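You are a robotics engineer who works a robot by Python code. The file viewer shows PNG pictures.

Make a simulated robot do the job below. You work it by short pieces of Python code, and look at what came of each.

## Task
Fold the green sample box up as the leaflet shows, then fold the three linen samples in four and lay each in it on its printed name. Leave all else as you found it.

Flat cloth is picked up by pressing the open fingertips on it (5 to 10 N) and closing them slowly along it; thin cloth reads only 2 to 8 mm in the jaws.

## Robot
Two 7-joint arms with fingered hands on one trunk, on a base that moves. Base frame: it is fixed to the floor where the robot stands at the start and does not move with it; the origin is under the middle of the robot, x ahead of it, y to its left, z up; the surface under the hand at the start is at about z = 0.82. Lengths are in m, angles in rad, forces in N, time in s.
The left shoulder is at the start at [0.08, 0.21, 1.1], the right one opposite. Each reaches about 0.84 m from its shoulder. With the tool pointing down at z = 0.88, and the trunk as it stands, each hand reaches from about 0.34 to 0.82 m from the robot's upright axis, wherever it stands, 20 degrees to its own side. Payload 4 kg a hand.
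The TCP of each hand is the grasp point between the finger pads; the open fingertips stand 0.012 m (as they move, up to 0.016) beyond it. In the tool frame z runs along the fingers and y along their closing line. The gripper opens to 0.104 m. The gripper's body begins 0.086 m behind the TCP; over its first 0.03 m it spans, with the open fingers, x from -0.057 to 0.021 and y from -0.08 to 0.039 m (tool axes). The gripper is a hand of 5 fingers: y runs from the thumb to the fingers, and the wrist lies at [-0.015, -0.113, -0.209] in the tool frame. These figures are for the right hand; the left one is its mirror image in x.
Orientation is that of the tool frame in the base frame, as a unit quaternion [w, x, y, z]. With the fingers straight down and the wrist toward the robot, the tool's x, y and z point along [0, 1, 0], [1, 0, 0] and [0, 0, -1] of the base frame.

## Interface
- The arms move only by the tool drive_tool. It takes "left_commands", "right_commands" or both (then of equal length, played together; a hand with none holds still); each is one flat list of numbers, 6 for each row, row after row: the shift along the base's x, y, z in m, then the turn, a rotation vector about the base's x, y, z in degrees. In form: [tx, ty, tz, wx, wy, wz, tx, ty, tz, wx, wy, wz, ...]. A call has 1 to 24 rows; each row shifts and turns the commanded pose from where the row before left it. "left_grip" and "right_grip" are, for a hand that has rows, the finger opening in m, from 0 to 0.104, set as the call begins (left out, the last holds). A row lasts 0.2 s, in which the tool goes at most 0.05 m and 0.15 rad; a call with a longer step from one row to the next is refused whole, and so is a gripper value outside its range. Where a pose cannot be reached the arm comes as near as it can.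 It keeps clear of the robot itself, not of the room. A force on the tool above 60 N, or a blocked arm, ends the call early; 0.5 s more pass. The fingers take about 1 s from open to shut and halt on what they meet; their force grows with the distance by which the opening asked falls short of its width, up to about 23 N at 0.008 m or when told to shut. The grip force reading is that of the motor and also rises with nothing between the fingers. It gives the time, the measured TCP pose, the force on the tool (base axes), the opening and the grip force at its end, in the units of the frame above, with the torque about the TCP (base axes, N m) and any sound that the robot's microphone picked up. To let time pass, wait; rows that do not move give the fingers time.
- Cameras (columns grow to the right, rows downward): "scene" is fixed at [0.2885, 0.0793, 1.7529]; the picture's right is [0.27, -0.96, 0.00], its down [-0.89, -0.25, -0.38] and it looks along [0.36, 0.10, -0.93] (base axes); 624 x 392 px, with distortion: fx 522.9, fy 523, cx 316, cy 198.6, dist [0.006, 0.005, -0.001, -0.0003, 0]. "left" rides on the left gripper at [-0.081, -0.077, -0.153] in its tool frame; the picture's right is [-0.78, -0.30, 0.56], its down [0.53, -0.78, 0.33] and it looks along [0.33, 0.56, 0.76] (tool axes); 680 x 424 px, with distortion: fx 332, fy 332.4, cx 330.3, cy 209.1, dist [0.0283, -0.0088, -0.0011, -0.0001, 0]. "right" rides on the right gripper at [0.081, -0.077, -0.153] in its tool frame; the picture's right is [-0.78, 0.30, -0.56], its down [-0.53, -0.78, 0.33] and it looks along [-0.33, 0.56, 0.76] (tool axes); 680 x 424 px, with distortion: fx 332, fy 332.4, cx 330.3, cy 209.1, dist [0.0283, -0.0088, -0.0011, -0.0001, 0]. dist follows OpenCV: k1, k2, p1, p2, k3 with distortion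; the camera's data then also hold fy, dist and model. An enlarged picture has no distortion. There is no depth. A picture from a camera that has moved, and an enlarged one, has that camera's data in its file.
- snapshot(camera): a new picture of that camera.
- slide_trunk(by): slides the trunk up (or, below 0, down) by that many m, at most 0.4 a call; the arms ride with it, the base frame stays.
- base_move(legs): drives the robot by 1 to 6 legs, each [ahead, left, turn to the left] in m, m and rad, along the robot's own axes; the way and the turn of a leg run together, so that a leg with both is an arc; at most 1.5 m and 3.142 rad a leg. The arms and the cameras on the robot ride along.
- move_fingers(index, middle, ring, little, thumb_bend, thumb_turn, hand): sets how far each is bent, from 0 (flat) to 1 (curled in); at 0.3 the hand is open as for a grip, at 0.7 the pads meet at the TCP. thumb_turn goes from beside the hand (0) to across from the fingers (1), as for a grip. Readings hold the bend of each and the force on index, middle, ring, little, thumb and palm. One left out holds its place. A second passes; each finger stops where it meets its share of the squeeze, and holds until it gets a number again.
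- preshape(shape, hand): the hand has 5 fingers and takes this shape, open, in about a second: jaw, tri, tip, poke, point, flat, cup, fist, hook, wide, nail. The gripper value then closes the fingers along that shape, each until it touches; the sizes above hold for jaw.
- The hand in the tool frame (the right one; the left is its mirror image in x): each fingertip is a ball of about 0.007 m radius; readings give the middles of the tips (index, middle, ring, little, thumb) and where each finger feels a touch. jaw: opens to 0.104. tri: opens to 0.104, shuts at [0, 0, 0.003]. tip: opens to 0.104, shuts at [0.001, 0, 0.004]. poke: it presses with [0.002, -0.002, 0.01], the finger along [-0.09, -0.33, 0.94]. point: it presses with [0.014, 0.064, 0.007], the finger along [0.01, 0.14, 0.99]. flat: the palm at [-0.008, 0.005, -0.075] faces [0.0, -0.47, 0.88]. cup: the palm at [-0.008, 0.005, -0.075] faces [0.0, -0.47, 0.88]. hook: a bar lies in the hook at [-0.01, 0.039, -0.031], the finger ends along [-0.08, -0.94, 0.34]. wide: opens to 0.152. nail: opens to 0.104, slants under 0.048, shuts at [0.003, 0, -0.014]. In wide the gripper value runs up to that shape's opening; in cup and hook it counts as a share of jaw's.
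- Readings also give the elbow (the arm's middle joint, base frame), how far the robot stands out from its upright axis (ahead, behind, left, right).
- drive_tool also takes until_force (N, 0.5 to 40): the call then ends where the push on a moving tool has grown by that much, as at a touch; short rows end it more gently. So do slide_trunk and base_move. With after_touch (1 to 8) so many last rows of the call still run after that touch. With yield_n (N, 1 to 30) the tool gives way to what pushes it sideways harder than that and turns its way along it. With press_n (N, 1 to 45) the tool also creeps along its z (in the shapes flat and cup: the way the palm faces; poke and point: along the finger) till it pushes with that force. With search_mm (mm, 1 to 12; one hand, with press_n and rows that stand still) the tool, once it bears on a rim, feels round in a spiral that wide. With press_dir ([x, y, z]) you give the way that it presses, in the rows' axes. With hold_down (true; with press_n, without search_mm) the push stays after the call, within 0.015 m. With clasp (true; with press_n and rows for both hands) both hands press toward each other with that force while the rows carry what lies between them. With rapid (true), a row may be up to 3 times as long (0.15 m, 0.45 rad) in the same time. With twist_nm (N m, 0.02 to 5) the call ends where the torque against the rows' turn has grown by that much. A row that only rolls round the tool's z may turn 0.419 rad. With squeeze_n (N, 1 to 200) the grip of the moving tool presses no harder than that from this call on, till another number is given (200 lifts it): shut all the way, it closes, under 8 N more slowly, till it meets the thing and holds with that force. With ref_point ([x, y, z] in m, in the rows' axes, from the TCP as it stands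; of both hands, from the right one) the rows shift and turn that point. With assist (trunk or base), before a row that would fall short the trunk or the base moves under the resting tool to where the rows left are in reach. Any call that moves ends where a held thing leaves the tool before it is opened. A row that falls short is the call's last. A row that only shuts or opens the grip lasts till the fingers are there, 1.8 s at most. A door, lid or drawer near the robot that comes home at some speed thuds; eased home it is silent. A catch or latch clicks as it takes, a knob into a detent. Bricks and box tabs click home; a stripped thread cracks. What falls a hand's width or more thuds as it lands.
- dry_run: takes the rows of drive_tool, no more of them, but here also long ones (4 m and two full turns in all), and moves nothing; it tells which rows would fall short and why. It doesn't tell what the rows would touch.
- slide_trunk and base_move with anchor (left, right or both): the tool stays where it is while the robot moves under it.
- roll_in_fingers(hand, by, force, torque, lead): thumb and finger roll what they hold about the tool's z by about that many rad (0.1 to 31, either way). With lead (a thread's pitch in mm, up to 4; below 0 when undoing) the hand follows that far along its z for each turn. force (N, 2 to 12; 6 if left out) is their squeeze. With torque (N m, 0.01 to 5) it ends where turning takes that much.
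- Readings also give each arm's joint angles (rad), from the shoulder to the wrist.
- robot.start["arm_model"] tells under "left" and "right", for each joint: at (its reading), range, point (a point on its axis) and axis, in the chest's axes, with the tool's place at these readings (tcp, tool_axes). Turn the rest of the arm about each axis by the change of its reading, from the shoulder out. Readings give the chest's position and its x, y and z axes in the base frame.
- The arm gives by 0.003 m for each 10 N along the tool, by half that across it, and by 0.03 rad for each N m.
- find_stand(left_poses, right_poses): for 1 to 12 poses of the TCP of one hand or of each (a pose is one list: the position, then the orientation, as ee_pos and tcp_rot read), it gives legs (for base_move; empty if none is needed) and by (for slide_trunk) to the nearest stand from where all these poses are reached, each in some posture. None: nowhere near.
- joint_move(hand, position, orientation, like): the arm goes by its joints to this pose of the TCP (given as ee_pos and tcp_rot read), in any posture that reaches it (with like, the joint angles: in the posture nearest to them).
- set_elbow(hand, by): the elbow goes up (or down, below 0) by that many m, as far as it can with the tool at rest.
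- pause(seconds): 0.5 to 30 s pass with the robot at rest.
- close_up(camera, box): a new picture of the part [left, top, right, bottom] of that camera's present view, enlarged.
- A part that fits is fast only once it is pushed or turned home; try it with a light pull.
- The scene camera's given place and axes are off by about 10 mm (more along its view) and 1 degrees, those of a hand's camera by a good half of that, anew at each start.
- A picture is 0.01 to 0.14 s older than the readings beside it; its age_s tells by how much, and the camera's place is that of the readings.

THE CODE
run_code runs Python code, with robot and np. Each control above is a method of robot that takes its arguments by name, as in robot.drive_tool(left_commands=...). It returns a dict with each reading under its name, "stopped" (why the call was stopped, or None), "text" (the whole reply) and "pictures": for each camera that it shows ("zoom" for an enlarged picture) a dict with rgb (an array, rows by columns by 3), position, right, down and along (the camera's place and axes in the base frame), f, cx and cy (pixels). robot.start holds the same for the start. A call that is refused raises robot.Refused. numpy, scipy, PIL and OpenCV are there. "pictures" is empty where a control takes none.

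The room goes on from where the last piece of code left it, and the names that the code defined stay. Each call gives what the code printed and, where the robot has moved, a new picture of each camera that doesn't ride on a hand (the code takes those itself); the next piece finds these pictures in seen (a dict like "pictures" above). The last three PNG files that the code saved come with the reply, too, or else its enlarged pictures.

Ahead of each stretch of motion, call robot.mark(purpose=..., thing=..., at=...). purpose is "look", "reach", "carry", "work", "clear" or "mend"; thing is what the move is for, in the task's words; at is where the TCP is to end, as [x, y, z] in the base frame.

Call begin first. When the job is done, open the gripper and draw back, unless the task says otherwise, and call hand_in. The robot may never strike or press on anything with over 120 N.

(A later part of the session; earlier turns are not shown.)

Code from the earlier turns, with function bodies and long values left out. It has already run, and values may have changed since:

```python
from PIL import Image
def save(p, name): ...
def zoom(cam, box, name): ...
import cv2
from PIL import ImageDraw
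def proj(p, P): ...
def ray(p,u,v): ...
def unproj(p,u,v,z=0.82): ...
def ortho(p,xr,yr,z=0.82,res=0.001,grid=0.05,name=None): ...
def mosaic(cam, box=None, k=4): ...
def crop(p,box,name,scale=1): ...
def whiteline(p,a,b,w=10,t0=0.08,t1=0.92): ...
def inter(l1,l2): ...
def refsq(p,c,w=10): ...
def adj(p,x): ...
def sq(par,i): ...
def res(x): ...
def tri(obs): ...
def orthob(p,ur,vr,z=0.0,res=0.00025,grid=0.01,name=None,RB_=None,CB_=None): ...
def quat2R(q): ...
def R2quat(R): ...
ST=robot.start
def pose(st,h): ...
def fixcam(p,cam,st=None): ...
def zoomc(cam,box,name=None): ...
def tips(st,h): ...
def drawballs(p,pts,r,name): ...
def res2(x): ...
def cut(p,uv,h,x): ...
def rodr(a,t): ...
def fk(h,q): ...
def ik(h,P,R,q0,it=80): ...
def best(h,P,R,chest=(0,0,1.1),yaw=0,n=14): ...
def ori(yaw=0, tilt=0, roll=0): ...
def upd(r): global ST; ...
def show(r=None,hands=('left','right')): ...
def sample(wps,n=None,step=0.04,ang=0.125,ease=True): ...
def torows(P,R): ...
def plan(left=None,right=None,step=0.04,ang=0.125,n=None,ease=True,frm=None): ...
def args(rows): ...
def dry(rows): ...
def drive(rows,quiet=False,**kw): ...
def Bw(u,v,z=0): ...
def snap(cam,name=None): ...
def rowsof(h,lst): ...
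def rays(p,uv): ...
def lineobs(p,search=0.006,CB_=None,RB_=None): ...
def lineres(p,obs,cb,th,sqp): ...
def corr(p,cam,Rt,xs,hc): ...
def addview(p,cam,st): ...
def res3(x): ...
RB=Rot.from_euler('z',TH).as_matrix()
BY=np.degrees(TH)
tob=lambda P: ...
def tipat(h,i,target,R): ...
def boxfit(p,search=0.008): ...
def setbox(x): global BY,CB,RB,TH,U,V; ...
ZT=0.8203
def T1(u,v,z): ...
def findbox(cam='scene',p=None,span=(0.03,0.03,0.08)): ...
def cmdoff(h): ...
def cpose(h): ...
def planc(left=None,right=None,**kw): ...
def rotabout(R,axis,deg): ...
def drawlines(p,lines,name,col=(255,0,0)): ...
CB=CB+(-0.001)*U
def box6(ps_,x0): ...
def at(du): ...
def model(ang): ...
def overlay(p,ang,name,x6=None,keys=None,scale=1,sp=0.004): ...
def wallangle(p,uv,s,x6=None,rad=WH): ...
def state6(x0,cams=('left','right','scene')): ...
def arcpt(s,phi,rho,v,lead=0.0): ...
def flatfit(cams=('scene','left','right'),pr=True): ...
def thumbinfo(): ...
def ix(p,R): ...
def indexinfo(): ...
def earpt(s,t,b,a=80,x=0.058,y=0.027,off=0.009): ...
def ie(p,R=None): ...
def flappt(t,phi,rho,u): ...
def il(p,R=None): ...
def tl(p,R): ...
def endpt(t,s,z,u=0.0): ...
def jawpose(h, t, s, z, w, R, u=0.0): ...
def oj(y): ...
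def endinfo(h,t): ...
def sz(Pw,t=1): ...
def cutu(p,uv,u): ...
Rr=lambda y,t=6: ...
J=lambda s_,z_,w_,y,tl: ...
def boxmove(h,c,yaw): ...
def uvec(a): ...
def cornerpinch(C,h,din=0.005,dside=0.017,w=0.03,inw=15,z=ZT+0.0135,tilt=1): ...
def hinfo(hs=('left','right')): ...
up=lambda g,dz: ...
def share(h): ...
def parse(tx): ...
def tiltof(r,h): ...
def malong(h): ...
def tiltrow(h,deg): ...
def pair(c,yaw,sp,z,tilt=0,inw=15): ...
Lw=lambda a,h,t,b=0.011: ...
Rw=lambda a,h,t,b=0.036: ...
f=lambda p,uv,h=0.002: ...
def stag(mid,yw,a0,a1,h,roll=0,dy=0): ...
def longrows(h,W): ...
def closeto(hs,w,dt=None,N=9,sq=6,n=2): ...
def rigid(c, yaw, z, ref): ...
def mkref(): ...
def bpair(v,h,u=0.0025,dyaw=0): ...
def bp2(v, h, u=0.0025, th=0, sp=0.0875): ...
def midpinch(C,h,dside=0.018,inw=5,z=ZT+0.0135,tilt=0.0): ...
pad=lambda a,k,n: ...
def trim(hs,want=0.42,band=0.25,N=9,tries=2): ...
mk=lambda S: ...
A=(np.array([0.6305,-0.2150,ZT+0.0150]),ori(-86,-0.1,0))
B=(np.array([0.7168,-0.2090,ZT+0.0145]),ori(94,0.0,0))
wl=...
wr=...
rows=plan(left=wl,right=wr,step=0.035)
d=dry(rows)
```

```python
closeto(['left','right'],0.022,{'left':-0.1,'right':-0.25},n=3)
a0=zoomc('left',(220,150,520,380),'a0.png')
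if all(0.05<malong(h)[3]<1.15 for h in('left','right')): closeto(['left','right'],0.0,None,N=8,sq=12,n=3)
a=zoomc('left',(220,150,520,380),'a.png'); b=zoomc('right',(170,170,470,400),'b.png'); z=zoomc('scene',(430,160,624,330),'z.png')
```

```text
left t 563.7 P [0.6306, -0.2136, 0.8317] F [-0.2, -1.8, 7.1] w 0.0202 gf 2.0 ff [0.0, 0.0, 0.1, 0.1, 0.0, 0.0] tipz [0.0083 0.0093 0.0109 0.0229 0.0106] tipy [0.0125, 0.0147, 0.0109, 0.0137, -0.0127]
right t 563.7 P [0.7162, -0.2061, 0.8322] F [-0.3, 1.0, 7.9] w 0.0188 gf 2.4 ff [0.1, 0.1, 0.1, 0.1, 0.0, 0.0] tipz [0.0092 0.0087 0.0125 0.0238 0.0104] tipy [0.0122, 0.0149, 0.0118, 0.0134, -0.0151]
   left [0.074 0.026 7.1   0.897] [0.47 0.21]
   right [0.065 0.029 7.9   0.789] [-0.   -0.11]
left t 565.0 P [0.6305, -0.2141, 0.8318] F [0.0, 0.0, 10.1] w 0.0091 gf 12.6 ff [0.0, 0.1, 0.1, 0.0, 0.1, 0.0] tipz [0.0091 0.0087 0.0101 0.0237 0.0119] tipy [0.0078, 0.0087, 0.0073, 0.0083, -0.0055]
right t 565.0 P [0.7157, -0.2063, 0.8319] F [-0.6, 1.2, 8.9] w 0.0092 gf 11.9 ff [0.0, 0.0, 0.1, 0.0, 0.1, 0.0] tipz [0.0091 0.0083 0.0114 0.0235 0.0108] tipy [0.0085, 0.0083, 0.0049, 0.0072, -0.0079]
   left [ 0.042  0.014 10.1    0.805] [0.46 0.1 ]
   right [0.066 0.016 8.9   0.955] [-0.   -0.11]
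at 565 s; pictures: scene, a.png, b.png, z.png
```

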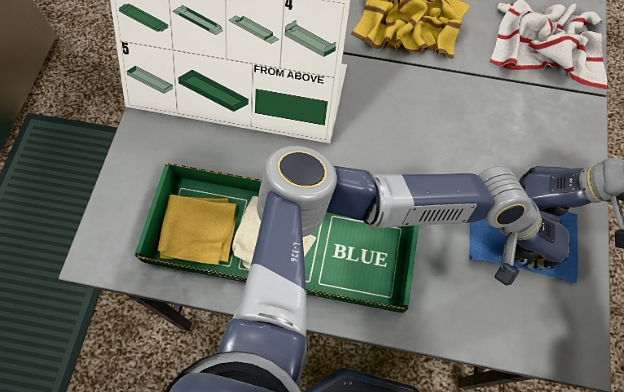

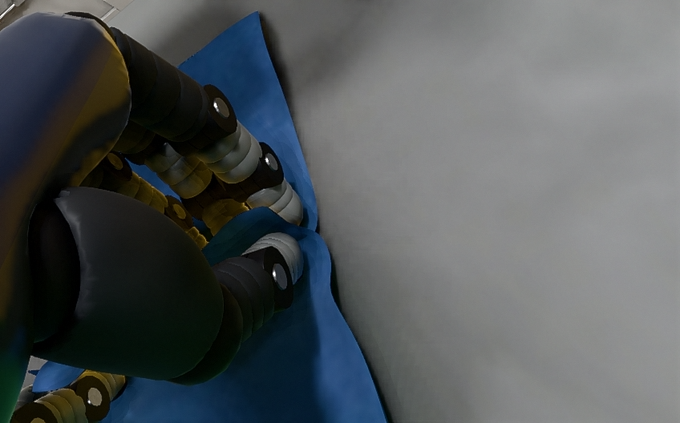

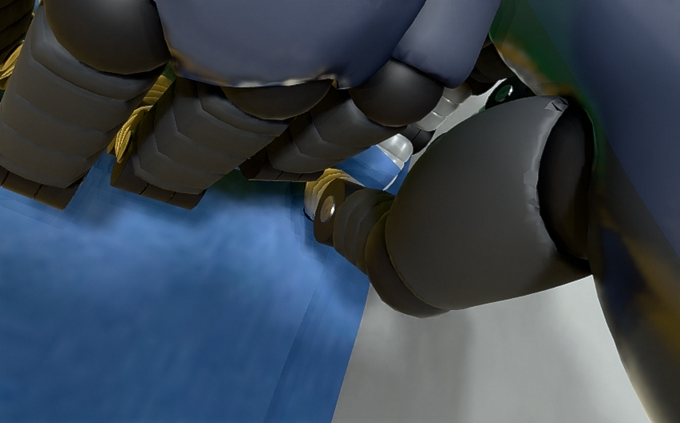

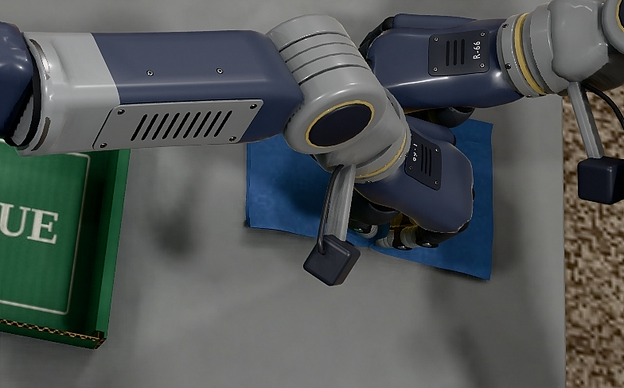

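```python
ref=mkref(); c0=ref[0]; SP=0.0850; print(ref[1])
W=[rigid(c0,ref[1],ZT+0.05,ref),rigid(c0+[-0.004,0.004,0],ref[1],ZT+0.115,ref),rigid((0.625,-0.16),4.5,ZT+0.132,ref),bp2(-0.318,0.126,-0.004,8,SP)]
rows=plan(left=[w[0] for w in W],right=[w[1] for w in W],step=0.023)
d=dry(rows)
if 'fall short' not in d['text']:
    robot.mark(purpose='carry',thing='blue linen sample, folded in four',at=Bw(0.039,-0.125,0.052).round(4).tolist())
    r=drive(rows,quiet=True); hinfo()
a=zoomc('left',(220,240,460,424),'a.png'); b=zoomc('right',(110,190,370,350),'b.png'); z=zoomc('scene',(400,210,540,320),'z.png')
print(tob(np.array([ST['left_ee_pos'],ST['right_ee_pos']])).round(4))
```

```text
5.230807175553203
DRY 12 rows: every row is in reach
left fingertips at the last pose, as now bent (base frame): [[0.526, -0.115, 0.942], [0.543, -0.114, 0.942], [0.56, -0.11, 0.943], [0.574, -0.108, 0.957], [0.531, -0.1, 0.942]]
right fingertips at the last pose, as now bent (base frame): [[0.611, -0.095, 0.939], [0.627, -0.092, 0.939], [0.644, -0.095, 0.943], [0.659, -0.089, 0.954], [0.617, -0.109, 0.944]]
left t 568.9 P [0.5297, -0.1057, 0.9453] F [-0.5, 0.6, -0.7] w 0.005 gf 12.3 ff [0.0, 0.1, 0.0, 0.1, 0.0, 0.0] tipz [0.1221 0.1228 0.1261 0.1376 0.1233] tipy [0.0079, 0.0071, 0.0036, 0.0056, -0.0059]
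right t 568.9 P [0.6165, -0.101, 0.9452] F [-0.9, -1.1, -0.8] w 0.0034 gf 12.0 ff [0.1, 0.0, 0.0, 0.0, 0.1, 0.0] tipz [0.12   0.12   0.1238 0.136  0.1237] tipy [0.0067, 0.0072, 0.0021, 0.0041, -0.0076]
[[-0.0479 -0.3186  0.1225]
 [ 0.039  -0.3199  0.1224]]
at 569 s; pictures: scene, a.png, b.png, z.png
```

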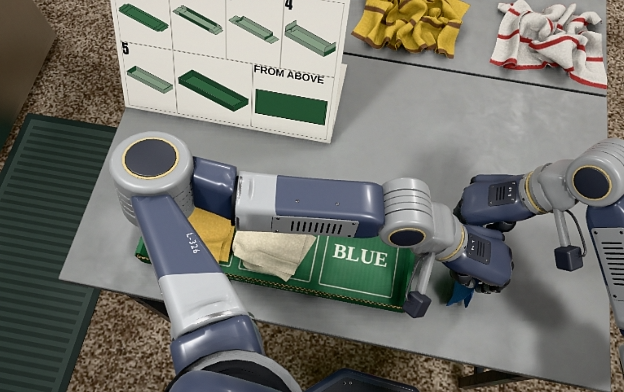

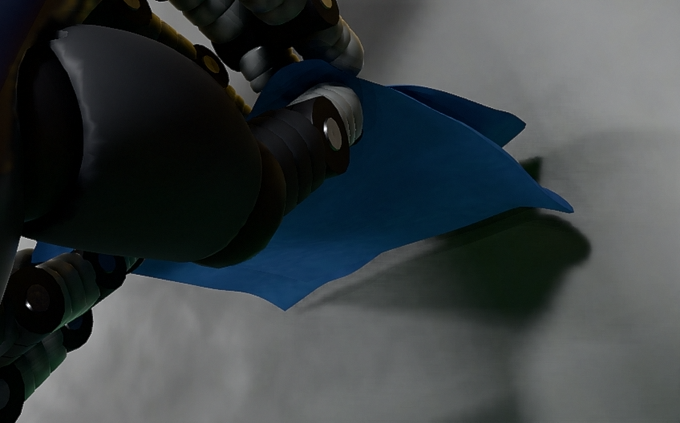

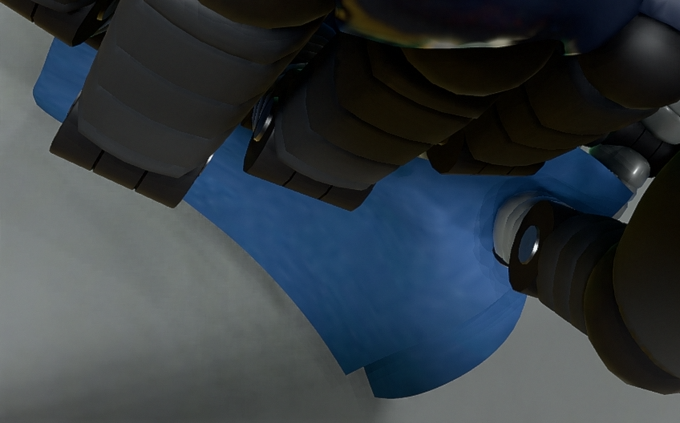

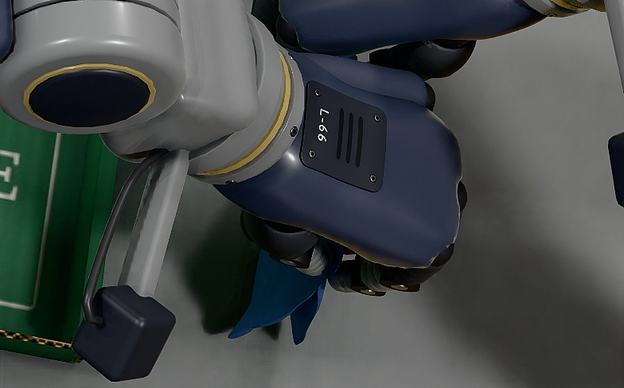

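```python
for uv in [(229,337),(297,343)]: print([tob(unproj(z,*uv,CB[2]+h)).round(3).tolist() for h in(0.015,0.03)])
for uv in [(573,210),(525,124),(285,310)]: print([tob(unproj(a,*uv,CB[2]+h)).round(3).tolist() for h in(0.015,0.03)])
for uv in [(345,373),(378,398)]: print([tob(unproj(b,*uv,CB[2]+h)).round(3).tolist() for h in(0.015,0.03)])
```

```text
[[-0.064, -0.303, 0.015], [-0.067, -0.3, 0.03]]
[[-0.06, -0.336, 0.015], [-0.064, -0.332, 0.03]]
[[-0.063, -0.3, 0.015], [-0.067, -0.295, 0.03]]
[[-0.06, -0.332, 0.015], [-0.065, -0.325, 0.03]]
[[0.054, -0.311, 0.015], [0.043, -0.306, 0.03]]
[[0.05, -0.362, 0.015], [0.045, -0.363, 0.03]]
[[0.063, -0.365, 0.015], [0.057, -0.365, 0.03]]
at 569 s; pictures: none, as the robot has not moved
```

```python
SP=0.0845
S1=[(-0.29,0.115,-0.004,12),(-0.24,0.109,-0.004,16),(-0.198,0.098,-0.004,18),(-0.165,0.080,-0.004,17),(-0.14,0.063,-0.005,14),(-0.123,0.053,-0.005,10)]
W=mk(S1); rows=plan(left=[w[0] for w in W],right=[w[1] for w in W],step=0.019)
d=dry(rows)
if 'fall short' not in d['text']:
    r=drive(rows,quiet=True); hinfo()
a=zoomc('left',(230,170,450,400),'a.png'); b=snap('right','b.png'); z=zoomc('scene',(290,180,440,320),'z.png')
print(tob(np.array([ST['left_ee_pos'],ST['right_ee_pos']])).round(4))
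```

```text
DRY 13 rows: every row is in reach
left fingertips at the last pose, as now bent (base frame): [[0.513, 0.08, 0.871], [0.53, 0.082, 0.872], [0.546, 0.088, 0.875], [0.561, 0.088, 0.887], [0.518, 0.095, 0.872]]
right fingertips at the last pose, as now bent (base frame): [[0.594, 0.101, 0.869], [0.612, 0.103, 0.869], [0.628, 0.1, 0.874], [0.643, 0.105, 0.885], [0.601, 0.087, 0.874]]
left t 573.0 P [0.5165, 0.0884, 0.873] F [0.1, 0.6, 0.5] w 0.0049 gf 12.0 ff [0.0, 0.1, 0.1, 0.1, 0.0, 0.0] tipz [0.0502 0.0509 0.054  0.0655 0.0508] tipy [0.0079, 0.0071, 0.0036, 0.0056, -0.0059]
right t 573.0 P [0.601, 0.0954, 0.8741] F [0.9, 0.3, -0.3] w 0.0034 gf 12.4 ff [0.0, 0.0, 0.1, 0.0, 0.1, 0.1] tipz [0.0487 0.0487 0.0527 0.0647 0.0529] tipy [0.0067, 0.0072, 0.0021, 0.0041, -0.0076]
[[-0.0476 -0.124   0.0502]
 [ 0.0372 -0.1229  0.0513]]
at 573 s; pictures: scene, a.png, b.png, z.png
```

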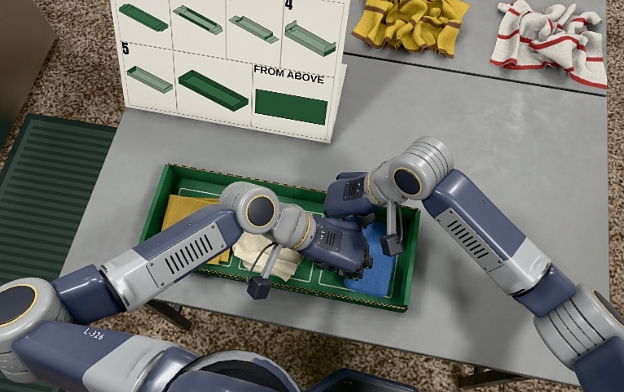

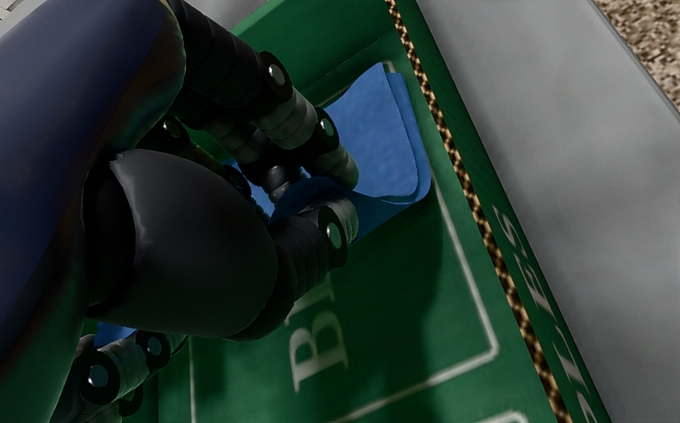

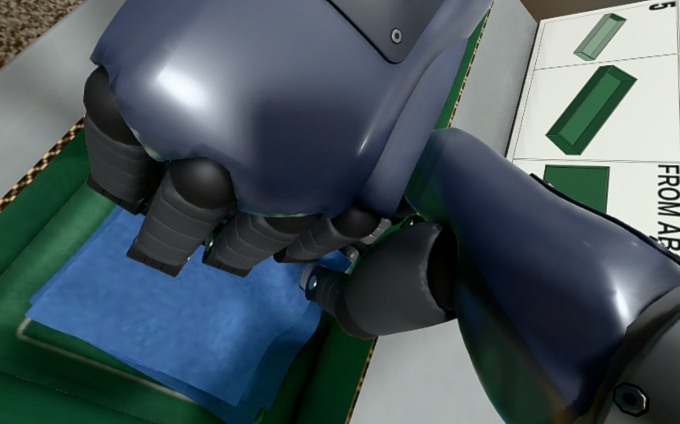

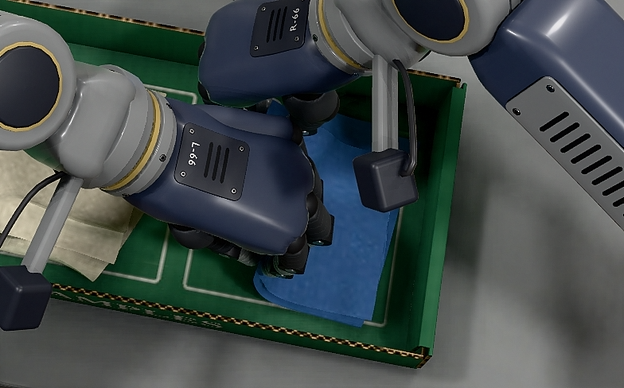

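```python
hinfo(['left','right'])
zoomc('scene',(130,150,430,320),'z1.png')
```

```text
left t 573.0 P [0.5165, 0.0884, 0.873] F [0.1, 0.6, 0.5] w 0.0049 gf 12.0 ff [0.0, 0.1, 0.1, 0.1, 0.0, 0.0] tipz [0.0502 0.0509 0.054  0.0655 0.0508] tipy [0.0079, 0.0071, 0.0036, 0.0056, -0.0059]
right t 573.0 P [0.601, 0.0954, 0.8741] F [0.9, 0.3, -0.3] w 0.0034 gf 12.4 ff [0.0, 0.0, 0.1, 0.0, 0.1, 0.1] tipz [0.0487 0.0487 0.0527 0.0647 0.0529] tipy [0.0067, 0.0072, 0.0021, 0.0041, -0.0076]
at 573 s; pictures: z1.png
```

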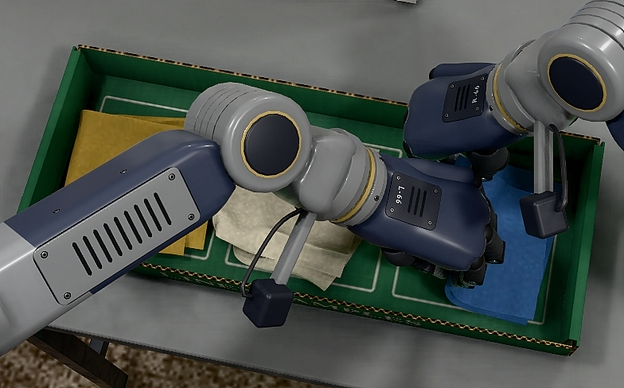

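```python
a=snap('left','l.png'); b=snap('right','r.png')
print(tob(ST['left_ee_pos']),tob(ST['right_ee_pos']))
print(ST['left_tcp_rot'],ST['right_tcp_rot'])
```

```text
[-0.0476 -0.124   0.0502] [ 0.0372 -0.1229  0.0513]
[0.09, 0.995, 0.035, 0.003] [0.003, -0.035, 0.995, -0.091]
at 573 s; pictures: l.png, r.png
```

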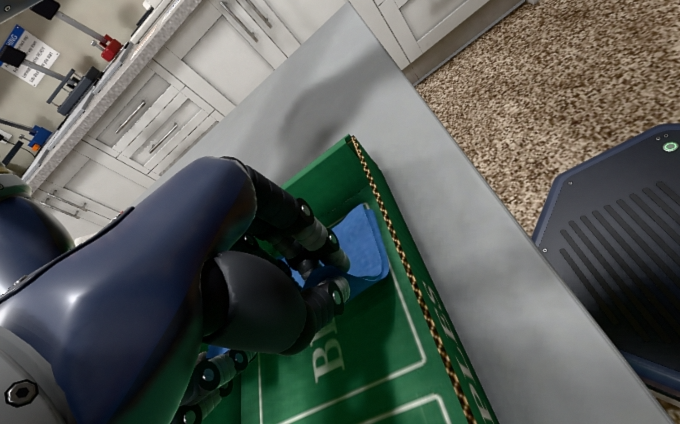

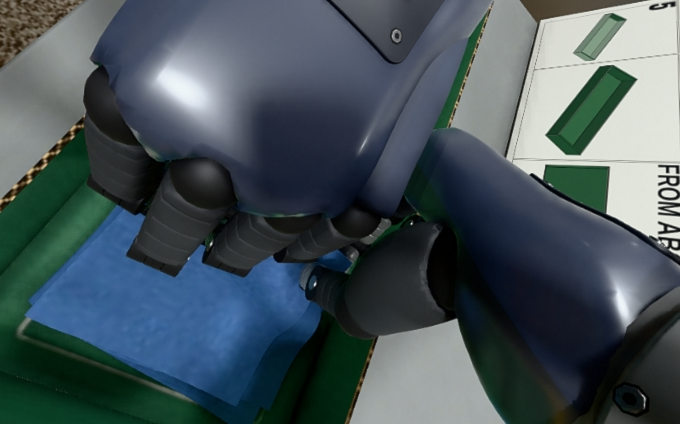

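```python
robot.mark(purpose='clear',thing='blue linen sample, laid on BLUE',at=(np.array(ST['left_ee_pos'])+[-0.005,0,0.045]).tolist())
rows={**rowsof('left',[(0,0,0),(0,0,.001),(-.001,0,.008),(-.002,0,.018),(-.002,0,.018)]),**rowsof('right',[(0,0,0),(0,0,.001),(.001,0,.008),(.002,0,.018),(.002,0,.018)])}
r=drive(rows,quiet=True,left_grip=0.028,right_grip=0.028)
hinfo()
a=snap('left','l.png'); b=snap('right','r.png'); zoomc('scene',(130,150,430,320),'z1.png')
```

```text
left t 575.3 P [0.5128, 0.0887, 0.9192] F [-0.3, -0.6, -0.2] w 0.0263 gf 0.0 ff [0.0, 0.1, 0.1, 0.0, 0.0, 0.1] tipz [0.0985 0.0991 0.1034 0.1147 0.0914] tipy [0.0208, 0.0206, 0.0214, 0.0238, -0.0219]
right t 575.3 P [0.6075, 0.0964, 0.9208] F [-0.3, -0.1, 0.0] w 0.028 gf 0.1 ff [0.0, 0.0, 0.0, 0.0, 0.0, 0.0] tipz [0.0935 0.0937 0.0965 0.1083 0.1017] tipy [0.021, 0.0209, 0.0212, 0.0224, -0.0215]
at 575 s; pictures: scene, l.png, r.png, z1.png
```

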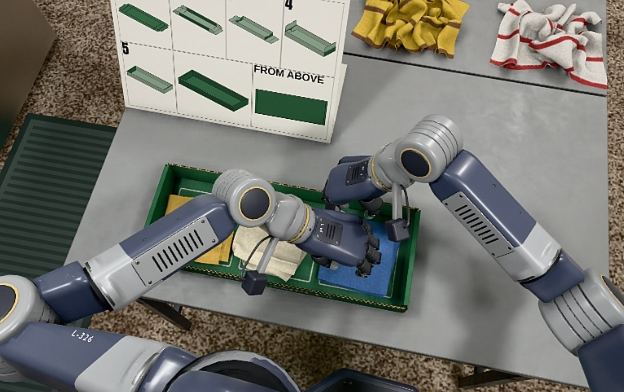

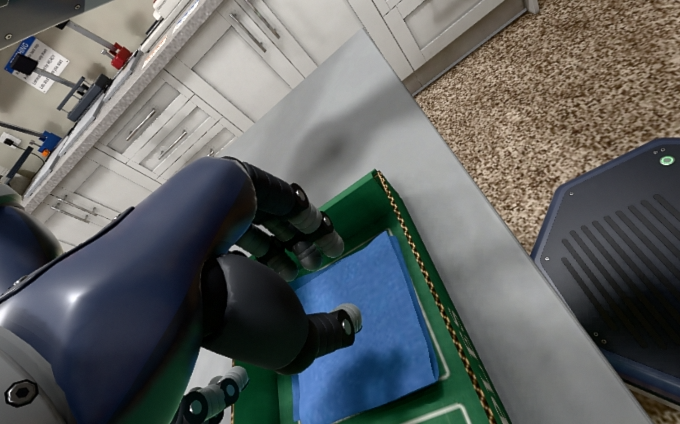

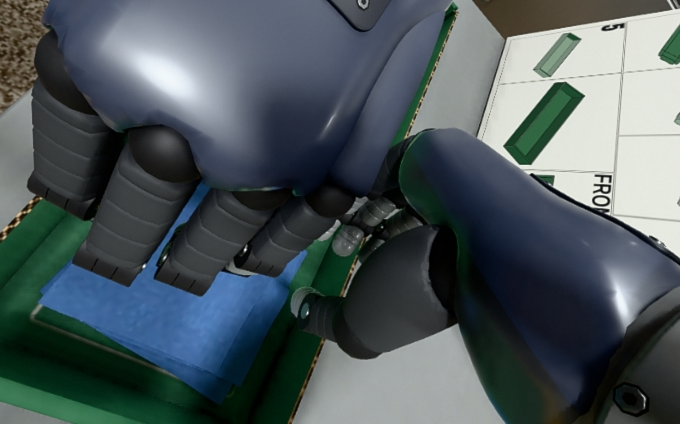

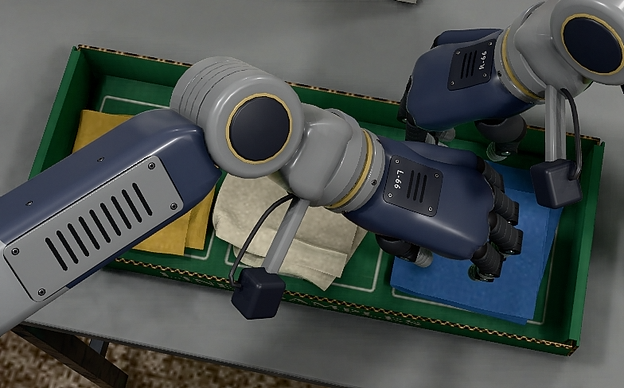

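```python
PL,RL=pose(ST,'left'); PR,RR=pose(ST,'right')
rr=plan(right=[(PR+[0.012,-0.06,0.03],ori(BY+85,-8)),(np.array([0.58,-0.20,1.0]),ori(45,0))])['right']
rl=plan(left=[(PL+[-0.015,0.06,0.03],ori(BY-88,8)),(Bw(-0.09,0.14,0.17),ori(BY-75,0))])['left']
n=max(len(rr),len(rl)+2)
rows={'right':pad(rr,0,n),'left':pad(rl,2,n)}
print(len(rr),len(rl)); d=dry(rows)
print(ST['left_elbow'] if 'left_elbow' in ST else [k for k in ST.keys()])
```

```text
9 8
DRY 10 rows: every row is in reach
left fingertips at the last pose, as now bent (base frame): [[0.458, 0.327, 0.989], [0.474, 0.333, 0.989], [0.49, 0.338, 0.993], [0.504, 0.341, 1.005], [0.45, 0.37, 0.99]]
right fingertips at the last pose, as now bent (base frame): [[0.589, -0.182, 0.995], [0.601, -0.194, 0.995], [0.613, -0.206, 0.999], [0.625, -0.215, 1.011], [0.563, -0.216, 0.995]]
[0.2862, 0.4307, 1.1365]
at 575 s; pictures: scene
```

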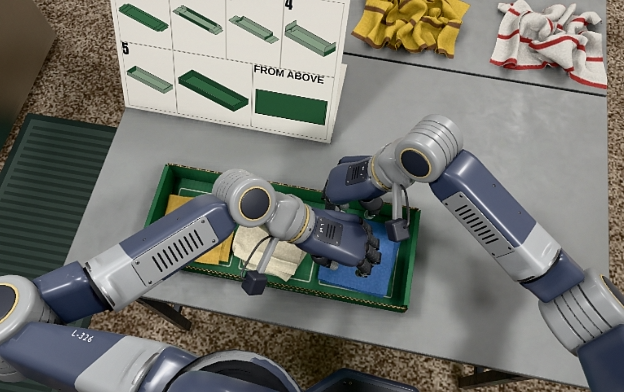

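```python
rl=plan(left=[(PL+[-0.015,0.06,0.03],ori(BY-88,8)),(Bw(-0.135,0.20,0.17),ori(BY-65,0))])['left']
n=max(len(rr),len(rl)+2)
rows={'right':pad(rr,0,n),'left':pad(rl,2,n)}
d=dry(rows)
if 'fall short' not in d['text']:
    robot.mark(purpose='clear',thing='hands clear of the sample box',at=Bw(-0.135,0.20,0.17).tolist())
    r=drive(rows,quiet=True)
    hinfo()
    a=snap('left','l.png'); z=zoomc('scene',(130,150,430,320),'z1.png'); z2=zoomc('scene',(215,195,335,300),'z2.png')
```

```text
DRY 12 rows: left hand would fall short: row 10, 11, 12 (row 10: joint 1, 6 at its end (1 is at the shoulder); short by 0.024 m and 0.035 rad; another posture of the arm reaches the last pose; with assist the robot looks for a place from which the rows are in reach)
left fingertips at the last pose, as now bent (base frame): [[0.413, 0.384, 0.989], [0.427, 0.393, 0.989], [0.442, 0.401, 0.993], [0.455, 0.406, 1.005], [0.397, 0.425, 0.99]]
right fingertips at the last pose, as now bent (base frame): [[0.589, -0.182, 0.995], [0.601, -0.194, 0.995], [0.613, -0.206, 0.999], [0.625, -0.215, 1.011], [0.563, -0.216, 0.995]]
at 575 s; pictures: scene
```

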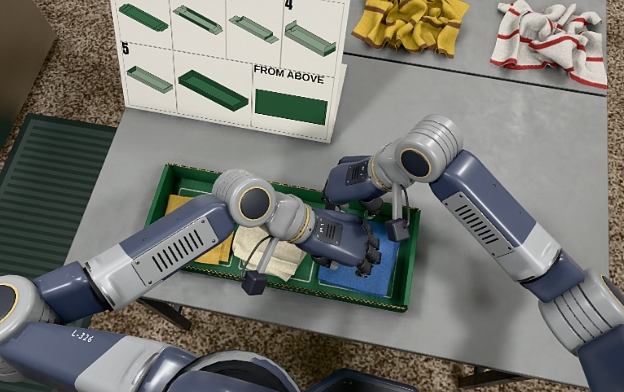

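```python
import io,contextlib
for u,v,h,yw in [(-0.135,0.20,0.14,-30),(-0.12,0.22,0.14,-10),(-0.10,0.27,0.14,0),(-0.11,0.24,0.13,-40),(-0.10,0.28,0.13,-30)]:
    rl=plan(left=[(PL+[-0.015,0.06,0.025],ori(BY-85,8)),(Bw(u,v,h),ori(BY+yw,0))])['left']
    n=max(len(rr),len(rl)+2)
    rows={'right':pad(rr,0,n),'left':pad(rl,2,n)}
    print((u,v,h,yw),Bw(u,v,h).round(3)); 
    with contextlib.redirect_stdout(io.StringIO()): d=dry(rows)
    print(n,d['text'].split('\n')[0][:250])
```

```text
(-0.135, 0.2, 0.14, -30) [0.407 0.406 0.963]
13 left hand would fall short: row 9, 10, 11, 12, 13 (row 9: joint 1, 6 at its end (1 is at the shoulder); short by 0.019 m and 0.07 rad; another posture of the arm reaches the last pose; with assist the robot looks for a place from which the rows are i
(-0.12, 0.22, 0.14, -10) [0.42  0.427 0.963]
16 left hand would fall short: row 11, 13 (row 11: joint 1, 6 at its end (1 is at the shoulder); short by 0.027 m and 0.122 rad; another posture of the arm reaches the last pose; with assist the robot looks for a place from which the rows are in reach)
(-0.1, 0.27, 0.14, 0) [0.437 0.478 0.963]
17 every row is in reach
(-0.11, 0.24, 0.13, -40) [0.429 0.447 0.953]
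13 every row is in reach
(-0.1, 0.28, 0.13, -30) [0.436 0.488 0.953]
14 every row is in reach
at 575 s; pictures: scene
```

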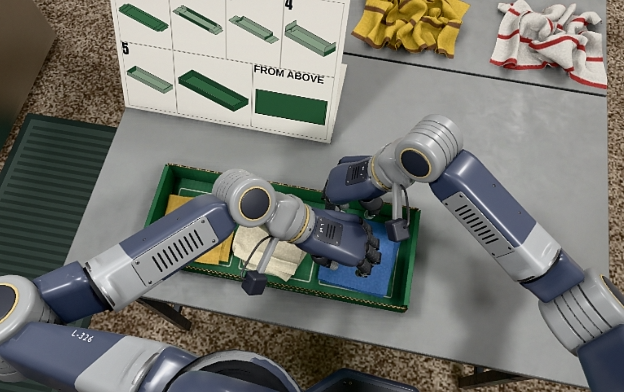

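```python
rl=plan(left=[(PL+[-0.015,0.06,0.025],ori(BY-85,8)),(Bw(-0.11,0.245,0.135),ori(BY-40,0))])['left']
n=max(len(rr),len(rl)+2)
rows={'right':pad(rr,0,n),'left':pad(rl,2,n)}
d=dry(rows)
if 'fall short' not in d['text']:
    robot.mark(purpose='clear',thing='hands clear of the sample box',at=Bw(-0.11,0.245,0.135).tolist())
    r=drive(rows,quiet=True,left_grip=0.08,right_grip=0.08)
    hinfo()
    a=snap('left','l.png'); z=zoomc('scene',(130,150,430,320),'z1.png'); z2=zoomc('scene',(215,195,335,300),'z2.png')
```

```text
DRY 13 rows: every row is in reach
left fingertips at the last pose, as now bent (base frame): [[0.443, 0.435, 0.953], [0.453, 0.449, 0.953], [0.463, 0.463, 0.957], [0.473, 0.473, 0.969], [0.412, 0.466, 0.954]]
right fingertips at the last pose, as now bent (base frame): [[0.589, -0.182, 0.995], [0.601, -0.194, 0.995], [0.613, -0.206, 0.999], [0.625, -0.215, 1.011], [0.563, -0.216, 0.995]]
left t 579.1 P [0.4285, 0.4545, 0.9566] F [0.1, 0.3, 0.3] w 0.0827 gf 0.0 ff [0.1, 0.0, 0.1, 0.0, 0.0, 0.1] tipz [0.1319 0.1321 0.1356 0.1506 0.134 ] tipy [0.0475, 0.0468, 0.0468, 0.0487, -0.0478]
right t 579.1 P [0.579, -0.1982, 0.9996] F [-0.4, 0.6, 0.0] w 0.0791 gf 0.0 ff [0.0, 0.1, 0.1, 0.0, 0.0, 0.1] tipz [0.1753 0.176  0.1798 0.1937 0.1761] tipy [0.0471, 0.0474, 0.0474, 0.0454, -0.0485]
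at 579 s; pictures: scene, l.png, z1.png, z2.png
```

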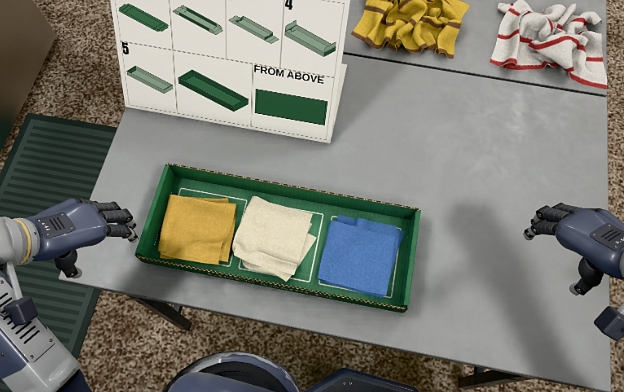

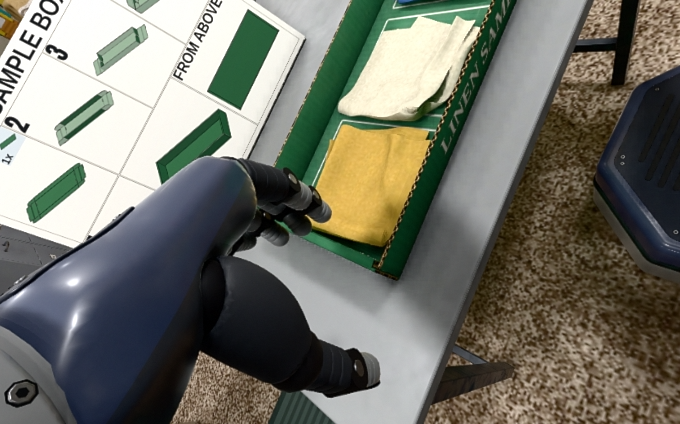

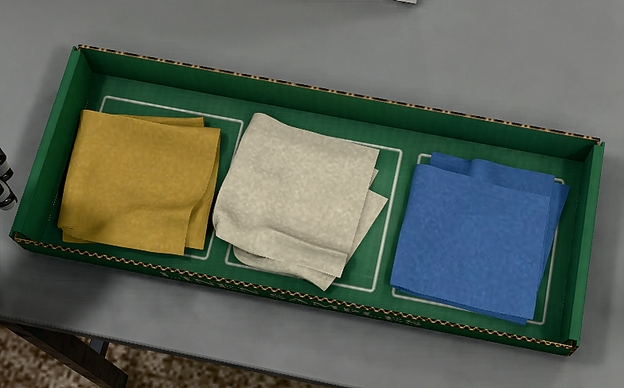

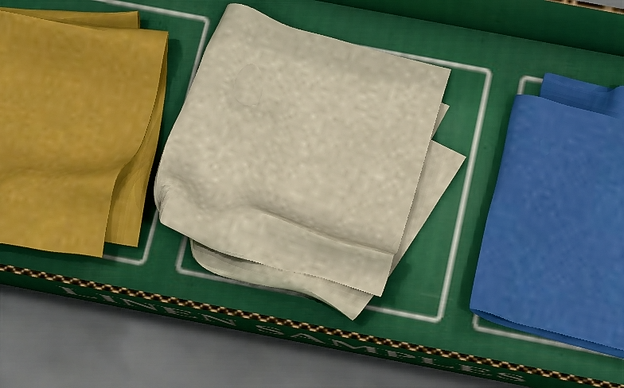

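```python
def boxortho(p,ur,vr,h=0.004,res=0.0002,grid=0.02,name=None):
    us=np.arange(ur[1],ur[0],-res); vs=np.arange(vr[1],vr[0],-res)
    Vv,Uu=np.meshgrid(vs,us); Pb=np.stack([Uu,Vv,np.full_like(Uu,h)],-1)
    P=CB+Pb@RB.T
    uv=proj(p,P).astype(np.float32)
    im=Image.fromarray(cv2.remap(np.asarray(p['rgb']).astype(np.uint8),uv[...,0],uv[...,1],cv2.INTER_CUBIC))
    d=ImageDraw.Draw(im,'RGBA')
    for x in np.arange(np.ceil(ur[0]/grid)*grid,ur[1],grid):
        r=(ur[1]-x)/res; d.line([(0,r),(im.width,r)],fill=(255,0,255,60)); d.text((1,r),'%.2f'%x,fill=(255,255,0,255))
    for y in np.arange(np.ceil(vr[0]/grid)*grid,vr[1],grid):
        c=(vr[1]-y)/res; d.line([(c,0),(c,im.height)],fill=(255,0,255,60)); d.text((c+1,1),'%.2f'%y,fill=(255,255,0,255))
    if name: im.save(name)
    return im
zc=zoomc('scene',(200,185,350,290))
boxortho(zc,(-0.09,0.09),(-0.09,0.10),name='oc.png')
zl=zoomc('left',(320,0,500,135),'zl.png')
boxortho(zl,(-0.09,0.09),(-0.09,0.10),name='ol.png')
```

```text
at 579 s; pictures: oc.png, zl.png, ol.png
```

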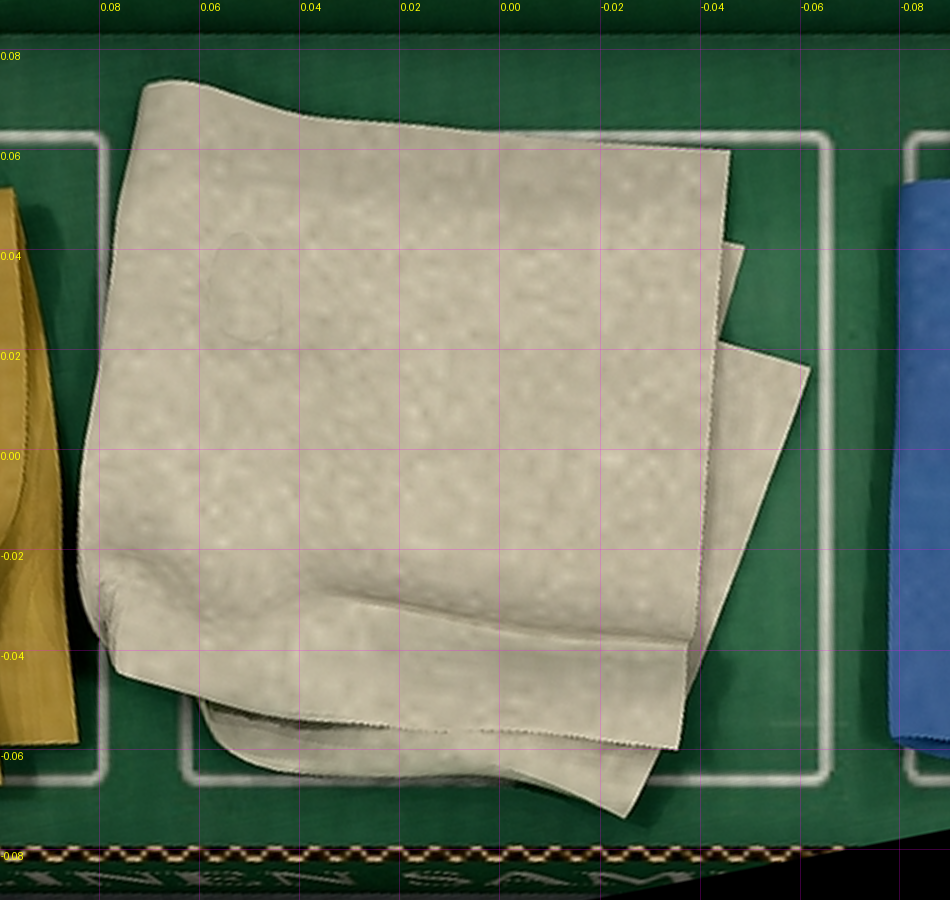

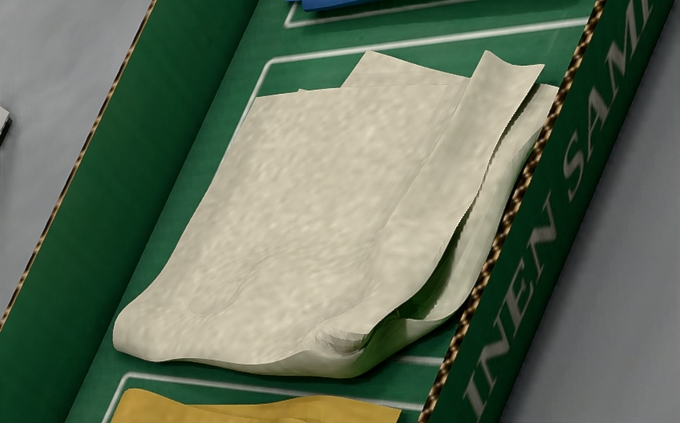

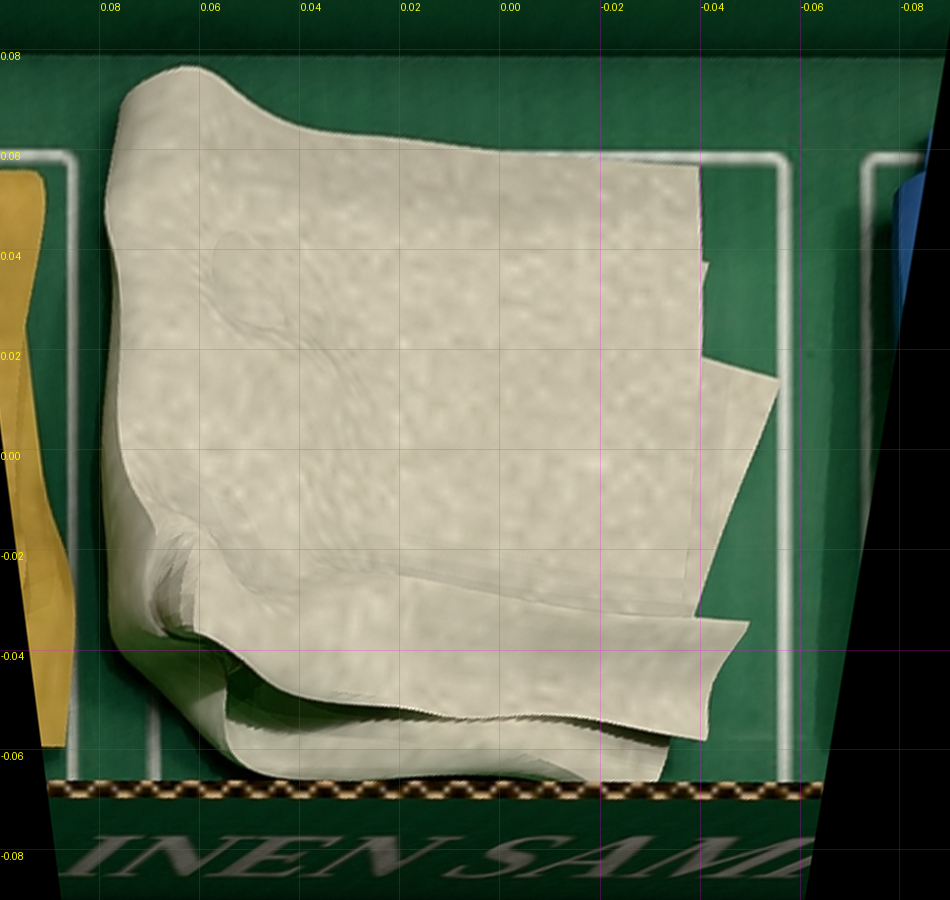

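```python
for yw in [22,30,38,53]:
    P=Bw(0.031,-0.04,0.012)
    rows=plan(left=[(Bw(-0.02,0.06,0.12),ori(BY+yw*0.5)),(P+[0,0,0.05],ori(BY+yw)),(P,ori(BY+yw))])
    with contextlib.redirect_stdout(io.StringIO()): d=dry(rows)
    print(yw,len(rows['left']),d['text'].split('\n')[0][:250])
zg=zoomc('scene',(140,170,290,275)); boxortho(zg,(-0.09,0.09),(0.06,0.24),res=0.0003,name='og.png')
zb=zoomc('scene',(290,195,440,310)); boxortho(zb,(-0.09,0.09),(-0.24,-0.06),res=0.0003,name='ob.png')
```

```text
22 13 every row is in reach
30 14 every row is in reach
38 14 every row is in reach
53 16 every row is in reach
at 579 s; pictures: scene, og.png, ob.png
```

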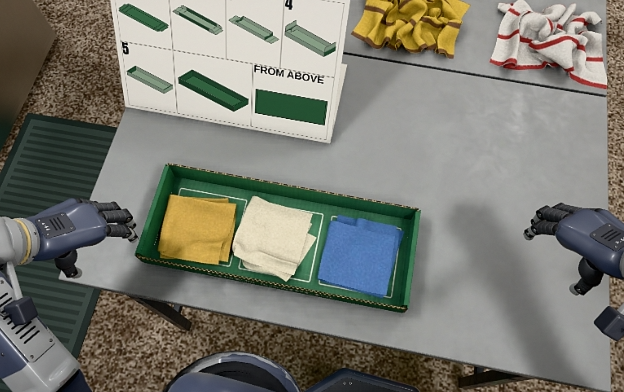

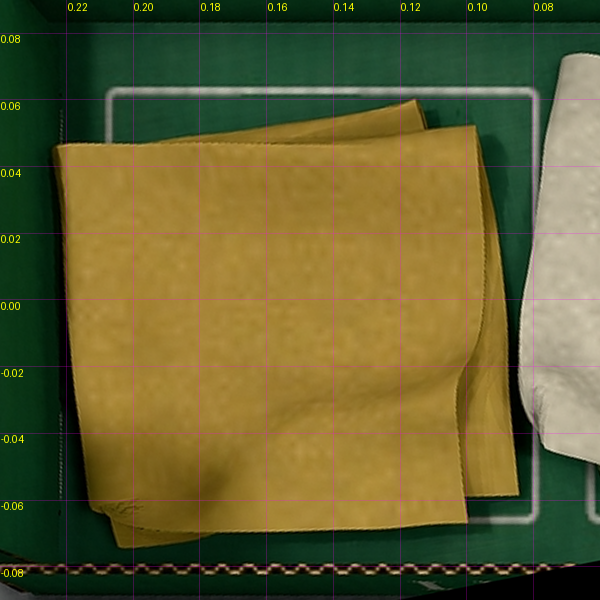

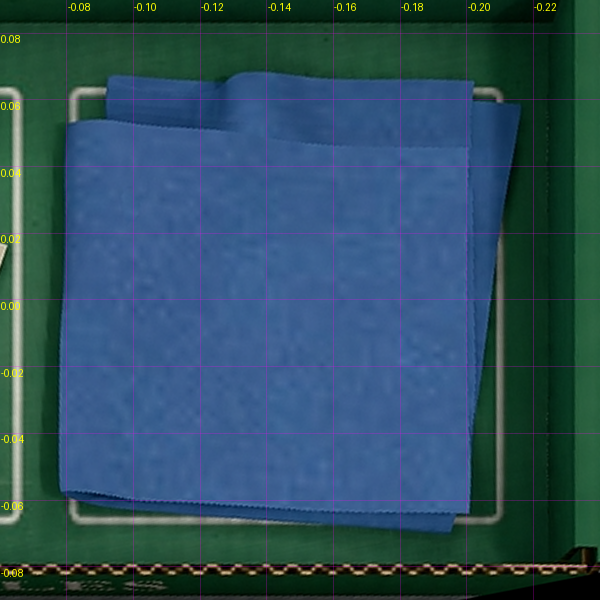

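```python
Pi=np.array([0.052,-0.029]); Pt=np.array([0.009,-0.0545])
mid=(Pi+Pt)/2; dd=np.linalg.norm(Pi-Pt); yw=np.degrees(np.arctan2(*(Pi-Pt)[::-1])); print(mid,dd,yw)
robot.mark(purpose='mend',thing='stray corner of the cream linen sample',at=Bw(mid[0],mid[1],0.012).tolist())
r=upd(robot.preshape(shape='tip',hand='left')); print(ST['left_fingertips'])
Ph=Bw(mid[0]-0.003,mid[1],0.045)
rows=plan(left=[(Bw(-0.02,0.06,0.12),ori(BY+yw*0.5)),(Ph+[-0.004,0.008,0.035],ori(BY+yw)),(Ph,ori(BY+yw))])
d=dry(rows)
```

```text
[ 0.0305 -0.0418] 0.049992499437415606 30.66892664971493
[[-0.0003, 0.0574, 0.0023], [0.0087, -0.0028, -0.045], [0.0247, -0.0071, -0.0528], [0.0361, -0.0089, -0.0557], [0.0006, -0.0599, 0.0012]]
DRY 13 rows: every row is in reach
left fingertips at the last pose, as now bent (base frame): [[0.634, 0.207, 0.867], [0.579, 0.18, 0.913], [0.567, 0.191, 0.922], [0.559, 0.199, 0.925], [0.537, 0.14, 0.868]]
at 580 s; pictures: scene
```

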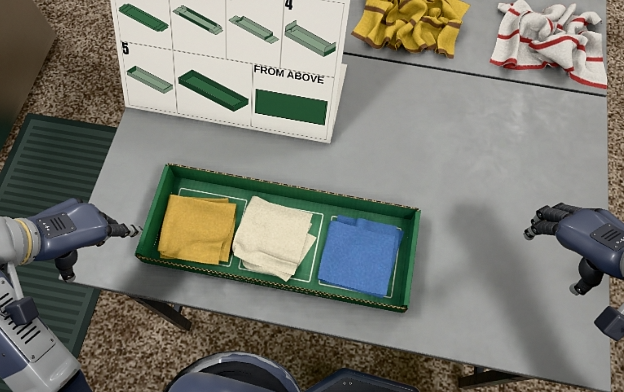

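```python
r=drive(rows,quiet=True,left_grip=0.036)
hinfo(['left']); T=tips(ST,'left'); print([tob(t).round(4) for t in T]); print(ST['left_fingertips'])
a=snap('left','l.png')
zl=zoomc('left',(200,130,520,400),'zl.png')
boxortho(a,(-0.05,0.10),(-0.12,0.05),h=0.0015,name='ol.png')
```

```text
left t 583.1 P [0.5879, 0.1712, 0.8702] F [0.1, -0.2, 0.2] w 0.0364 gf 0.0 ff [0.0, 0.1, 0.0, 0.0, 0.0, 0.0] tipz [0.0463 0.0968 0.1054 0.1127 0.0464] tipy [0.0249, -0.0037, -0.0069, -0.0078, -0.0267]
[array([ 0.0511, -0.0341,  0.0438]), array([ 0.0217, -0.0407,  0.0943]), array([ 0.011 , -0.0287,  0.1029]), array([ 0.004 , -0.0187,  0.1102]), array([ 0.0064, -0.06  ,  0.0439])]
[[-0.0004, 0.0249, 0.0036], [0.0092, -0.0037, -0.0468], [0.025, -0.0069, -0.0553], [0.0372, -0.0078, -0.0625], [-0.0001, -0.0267, 0.0035]]
at 583 s; pictures: scene, l.png, zl.png, ol.png
```

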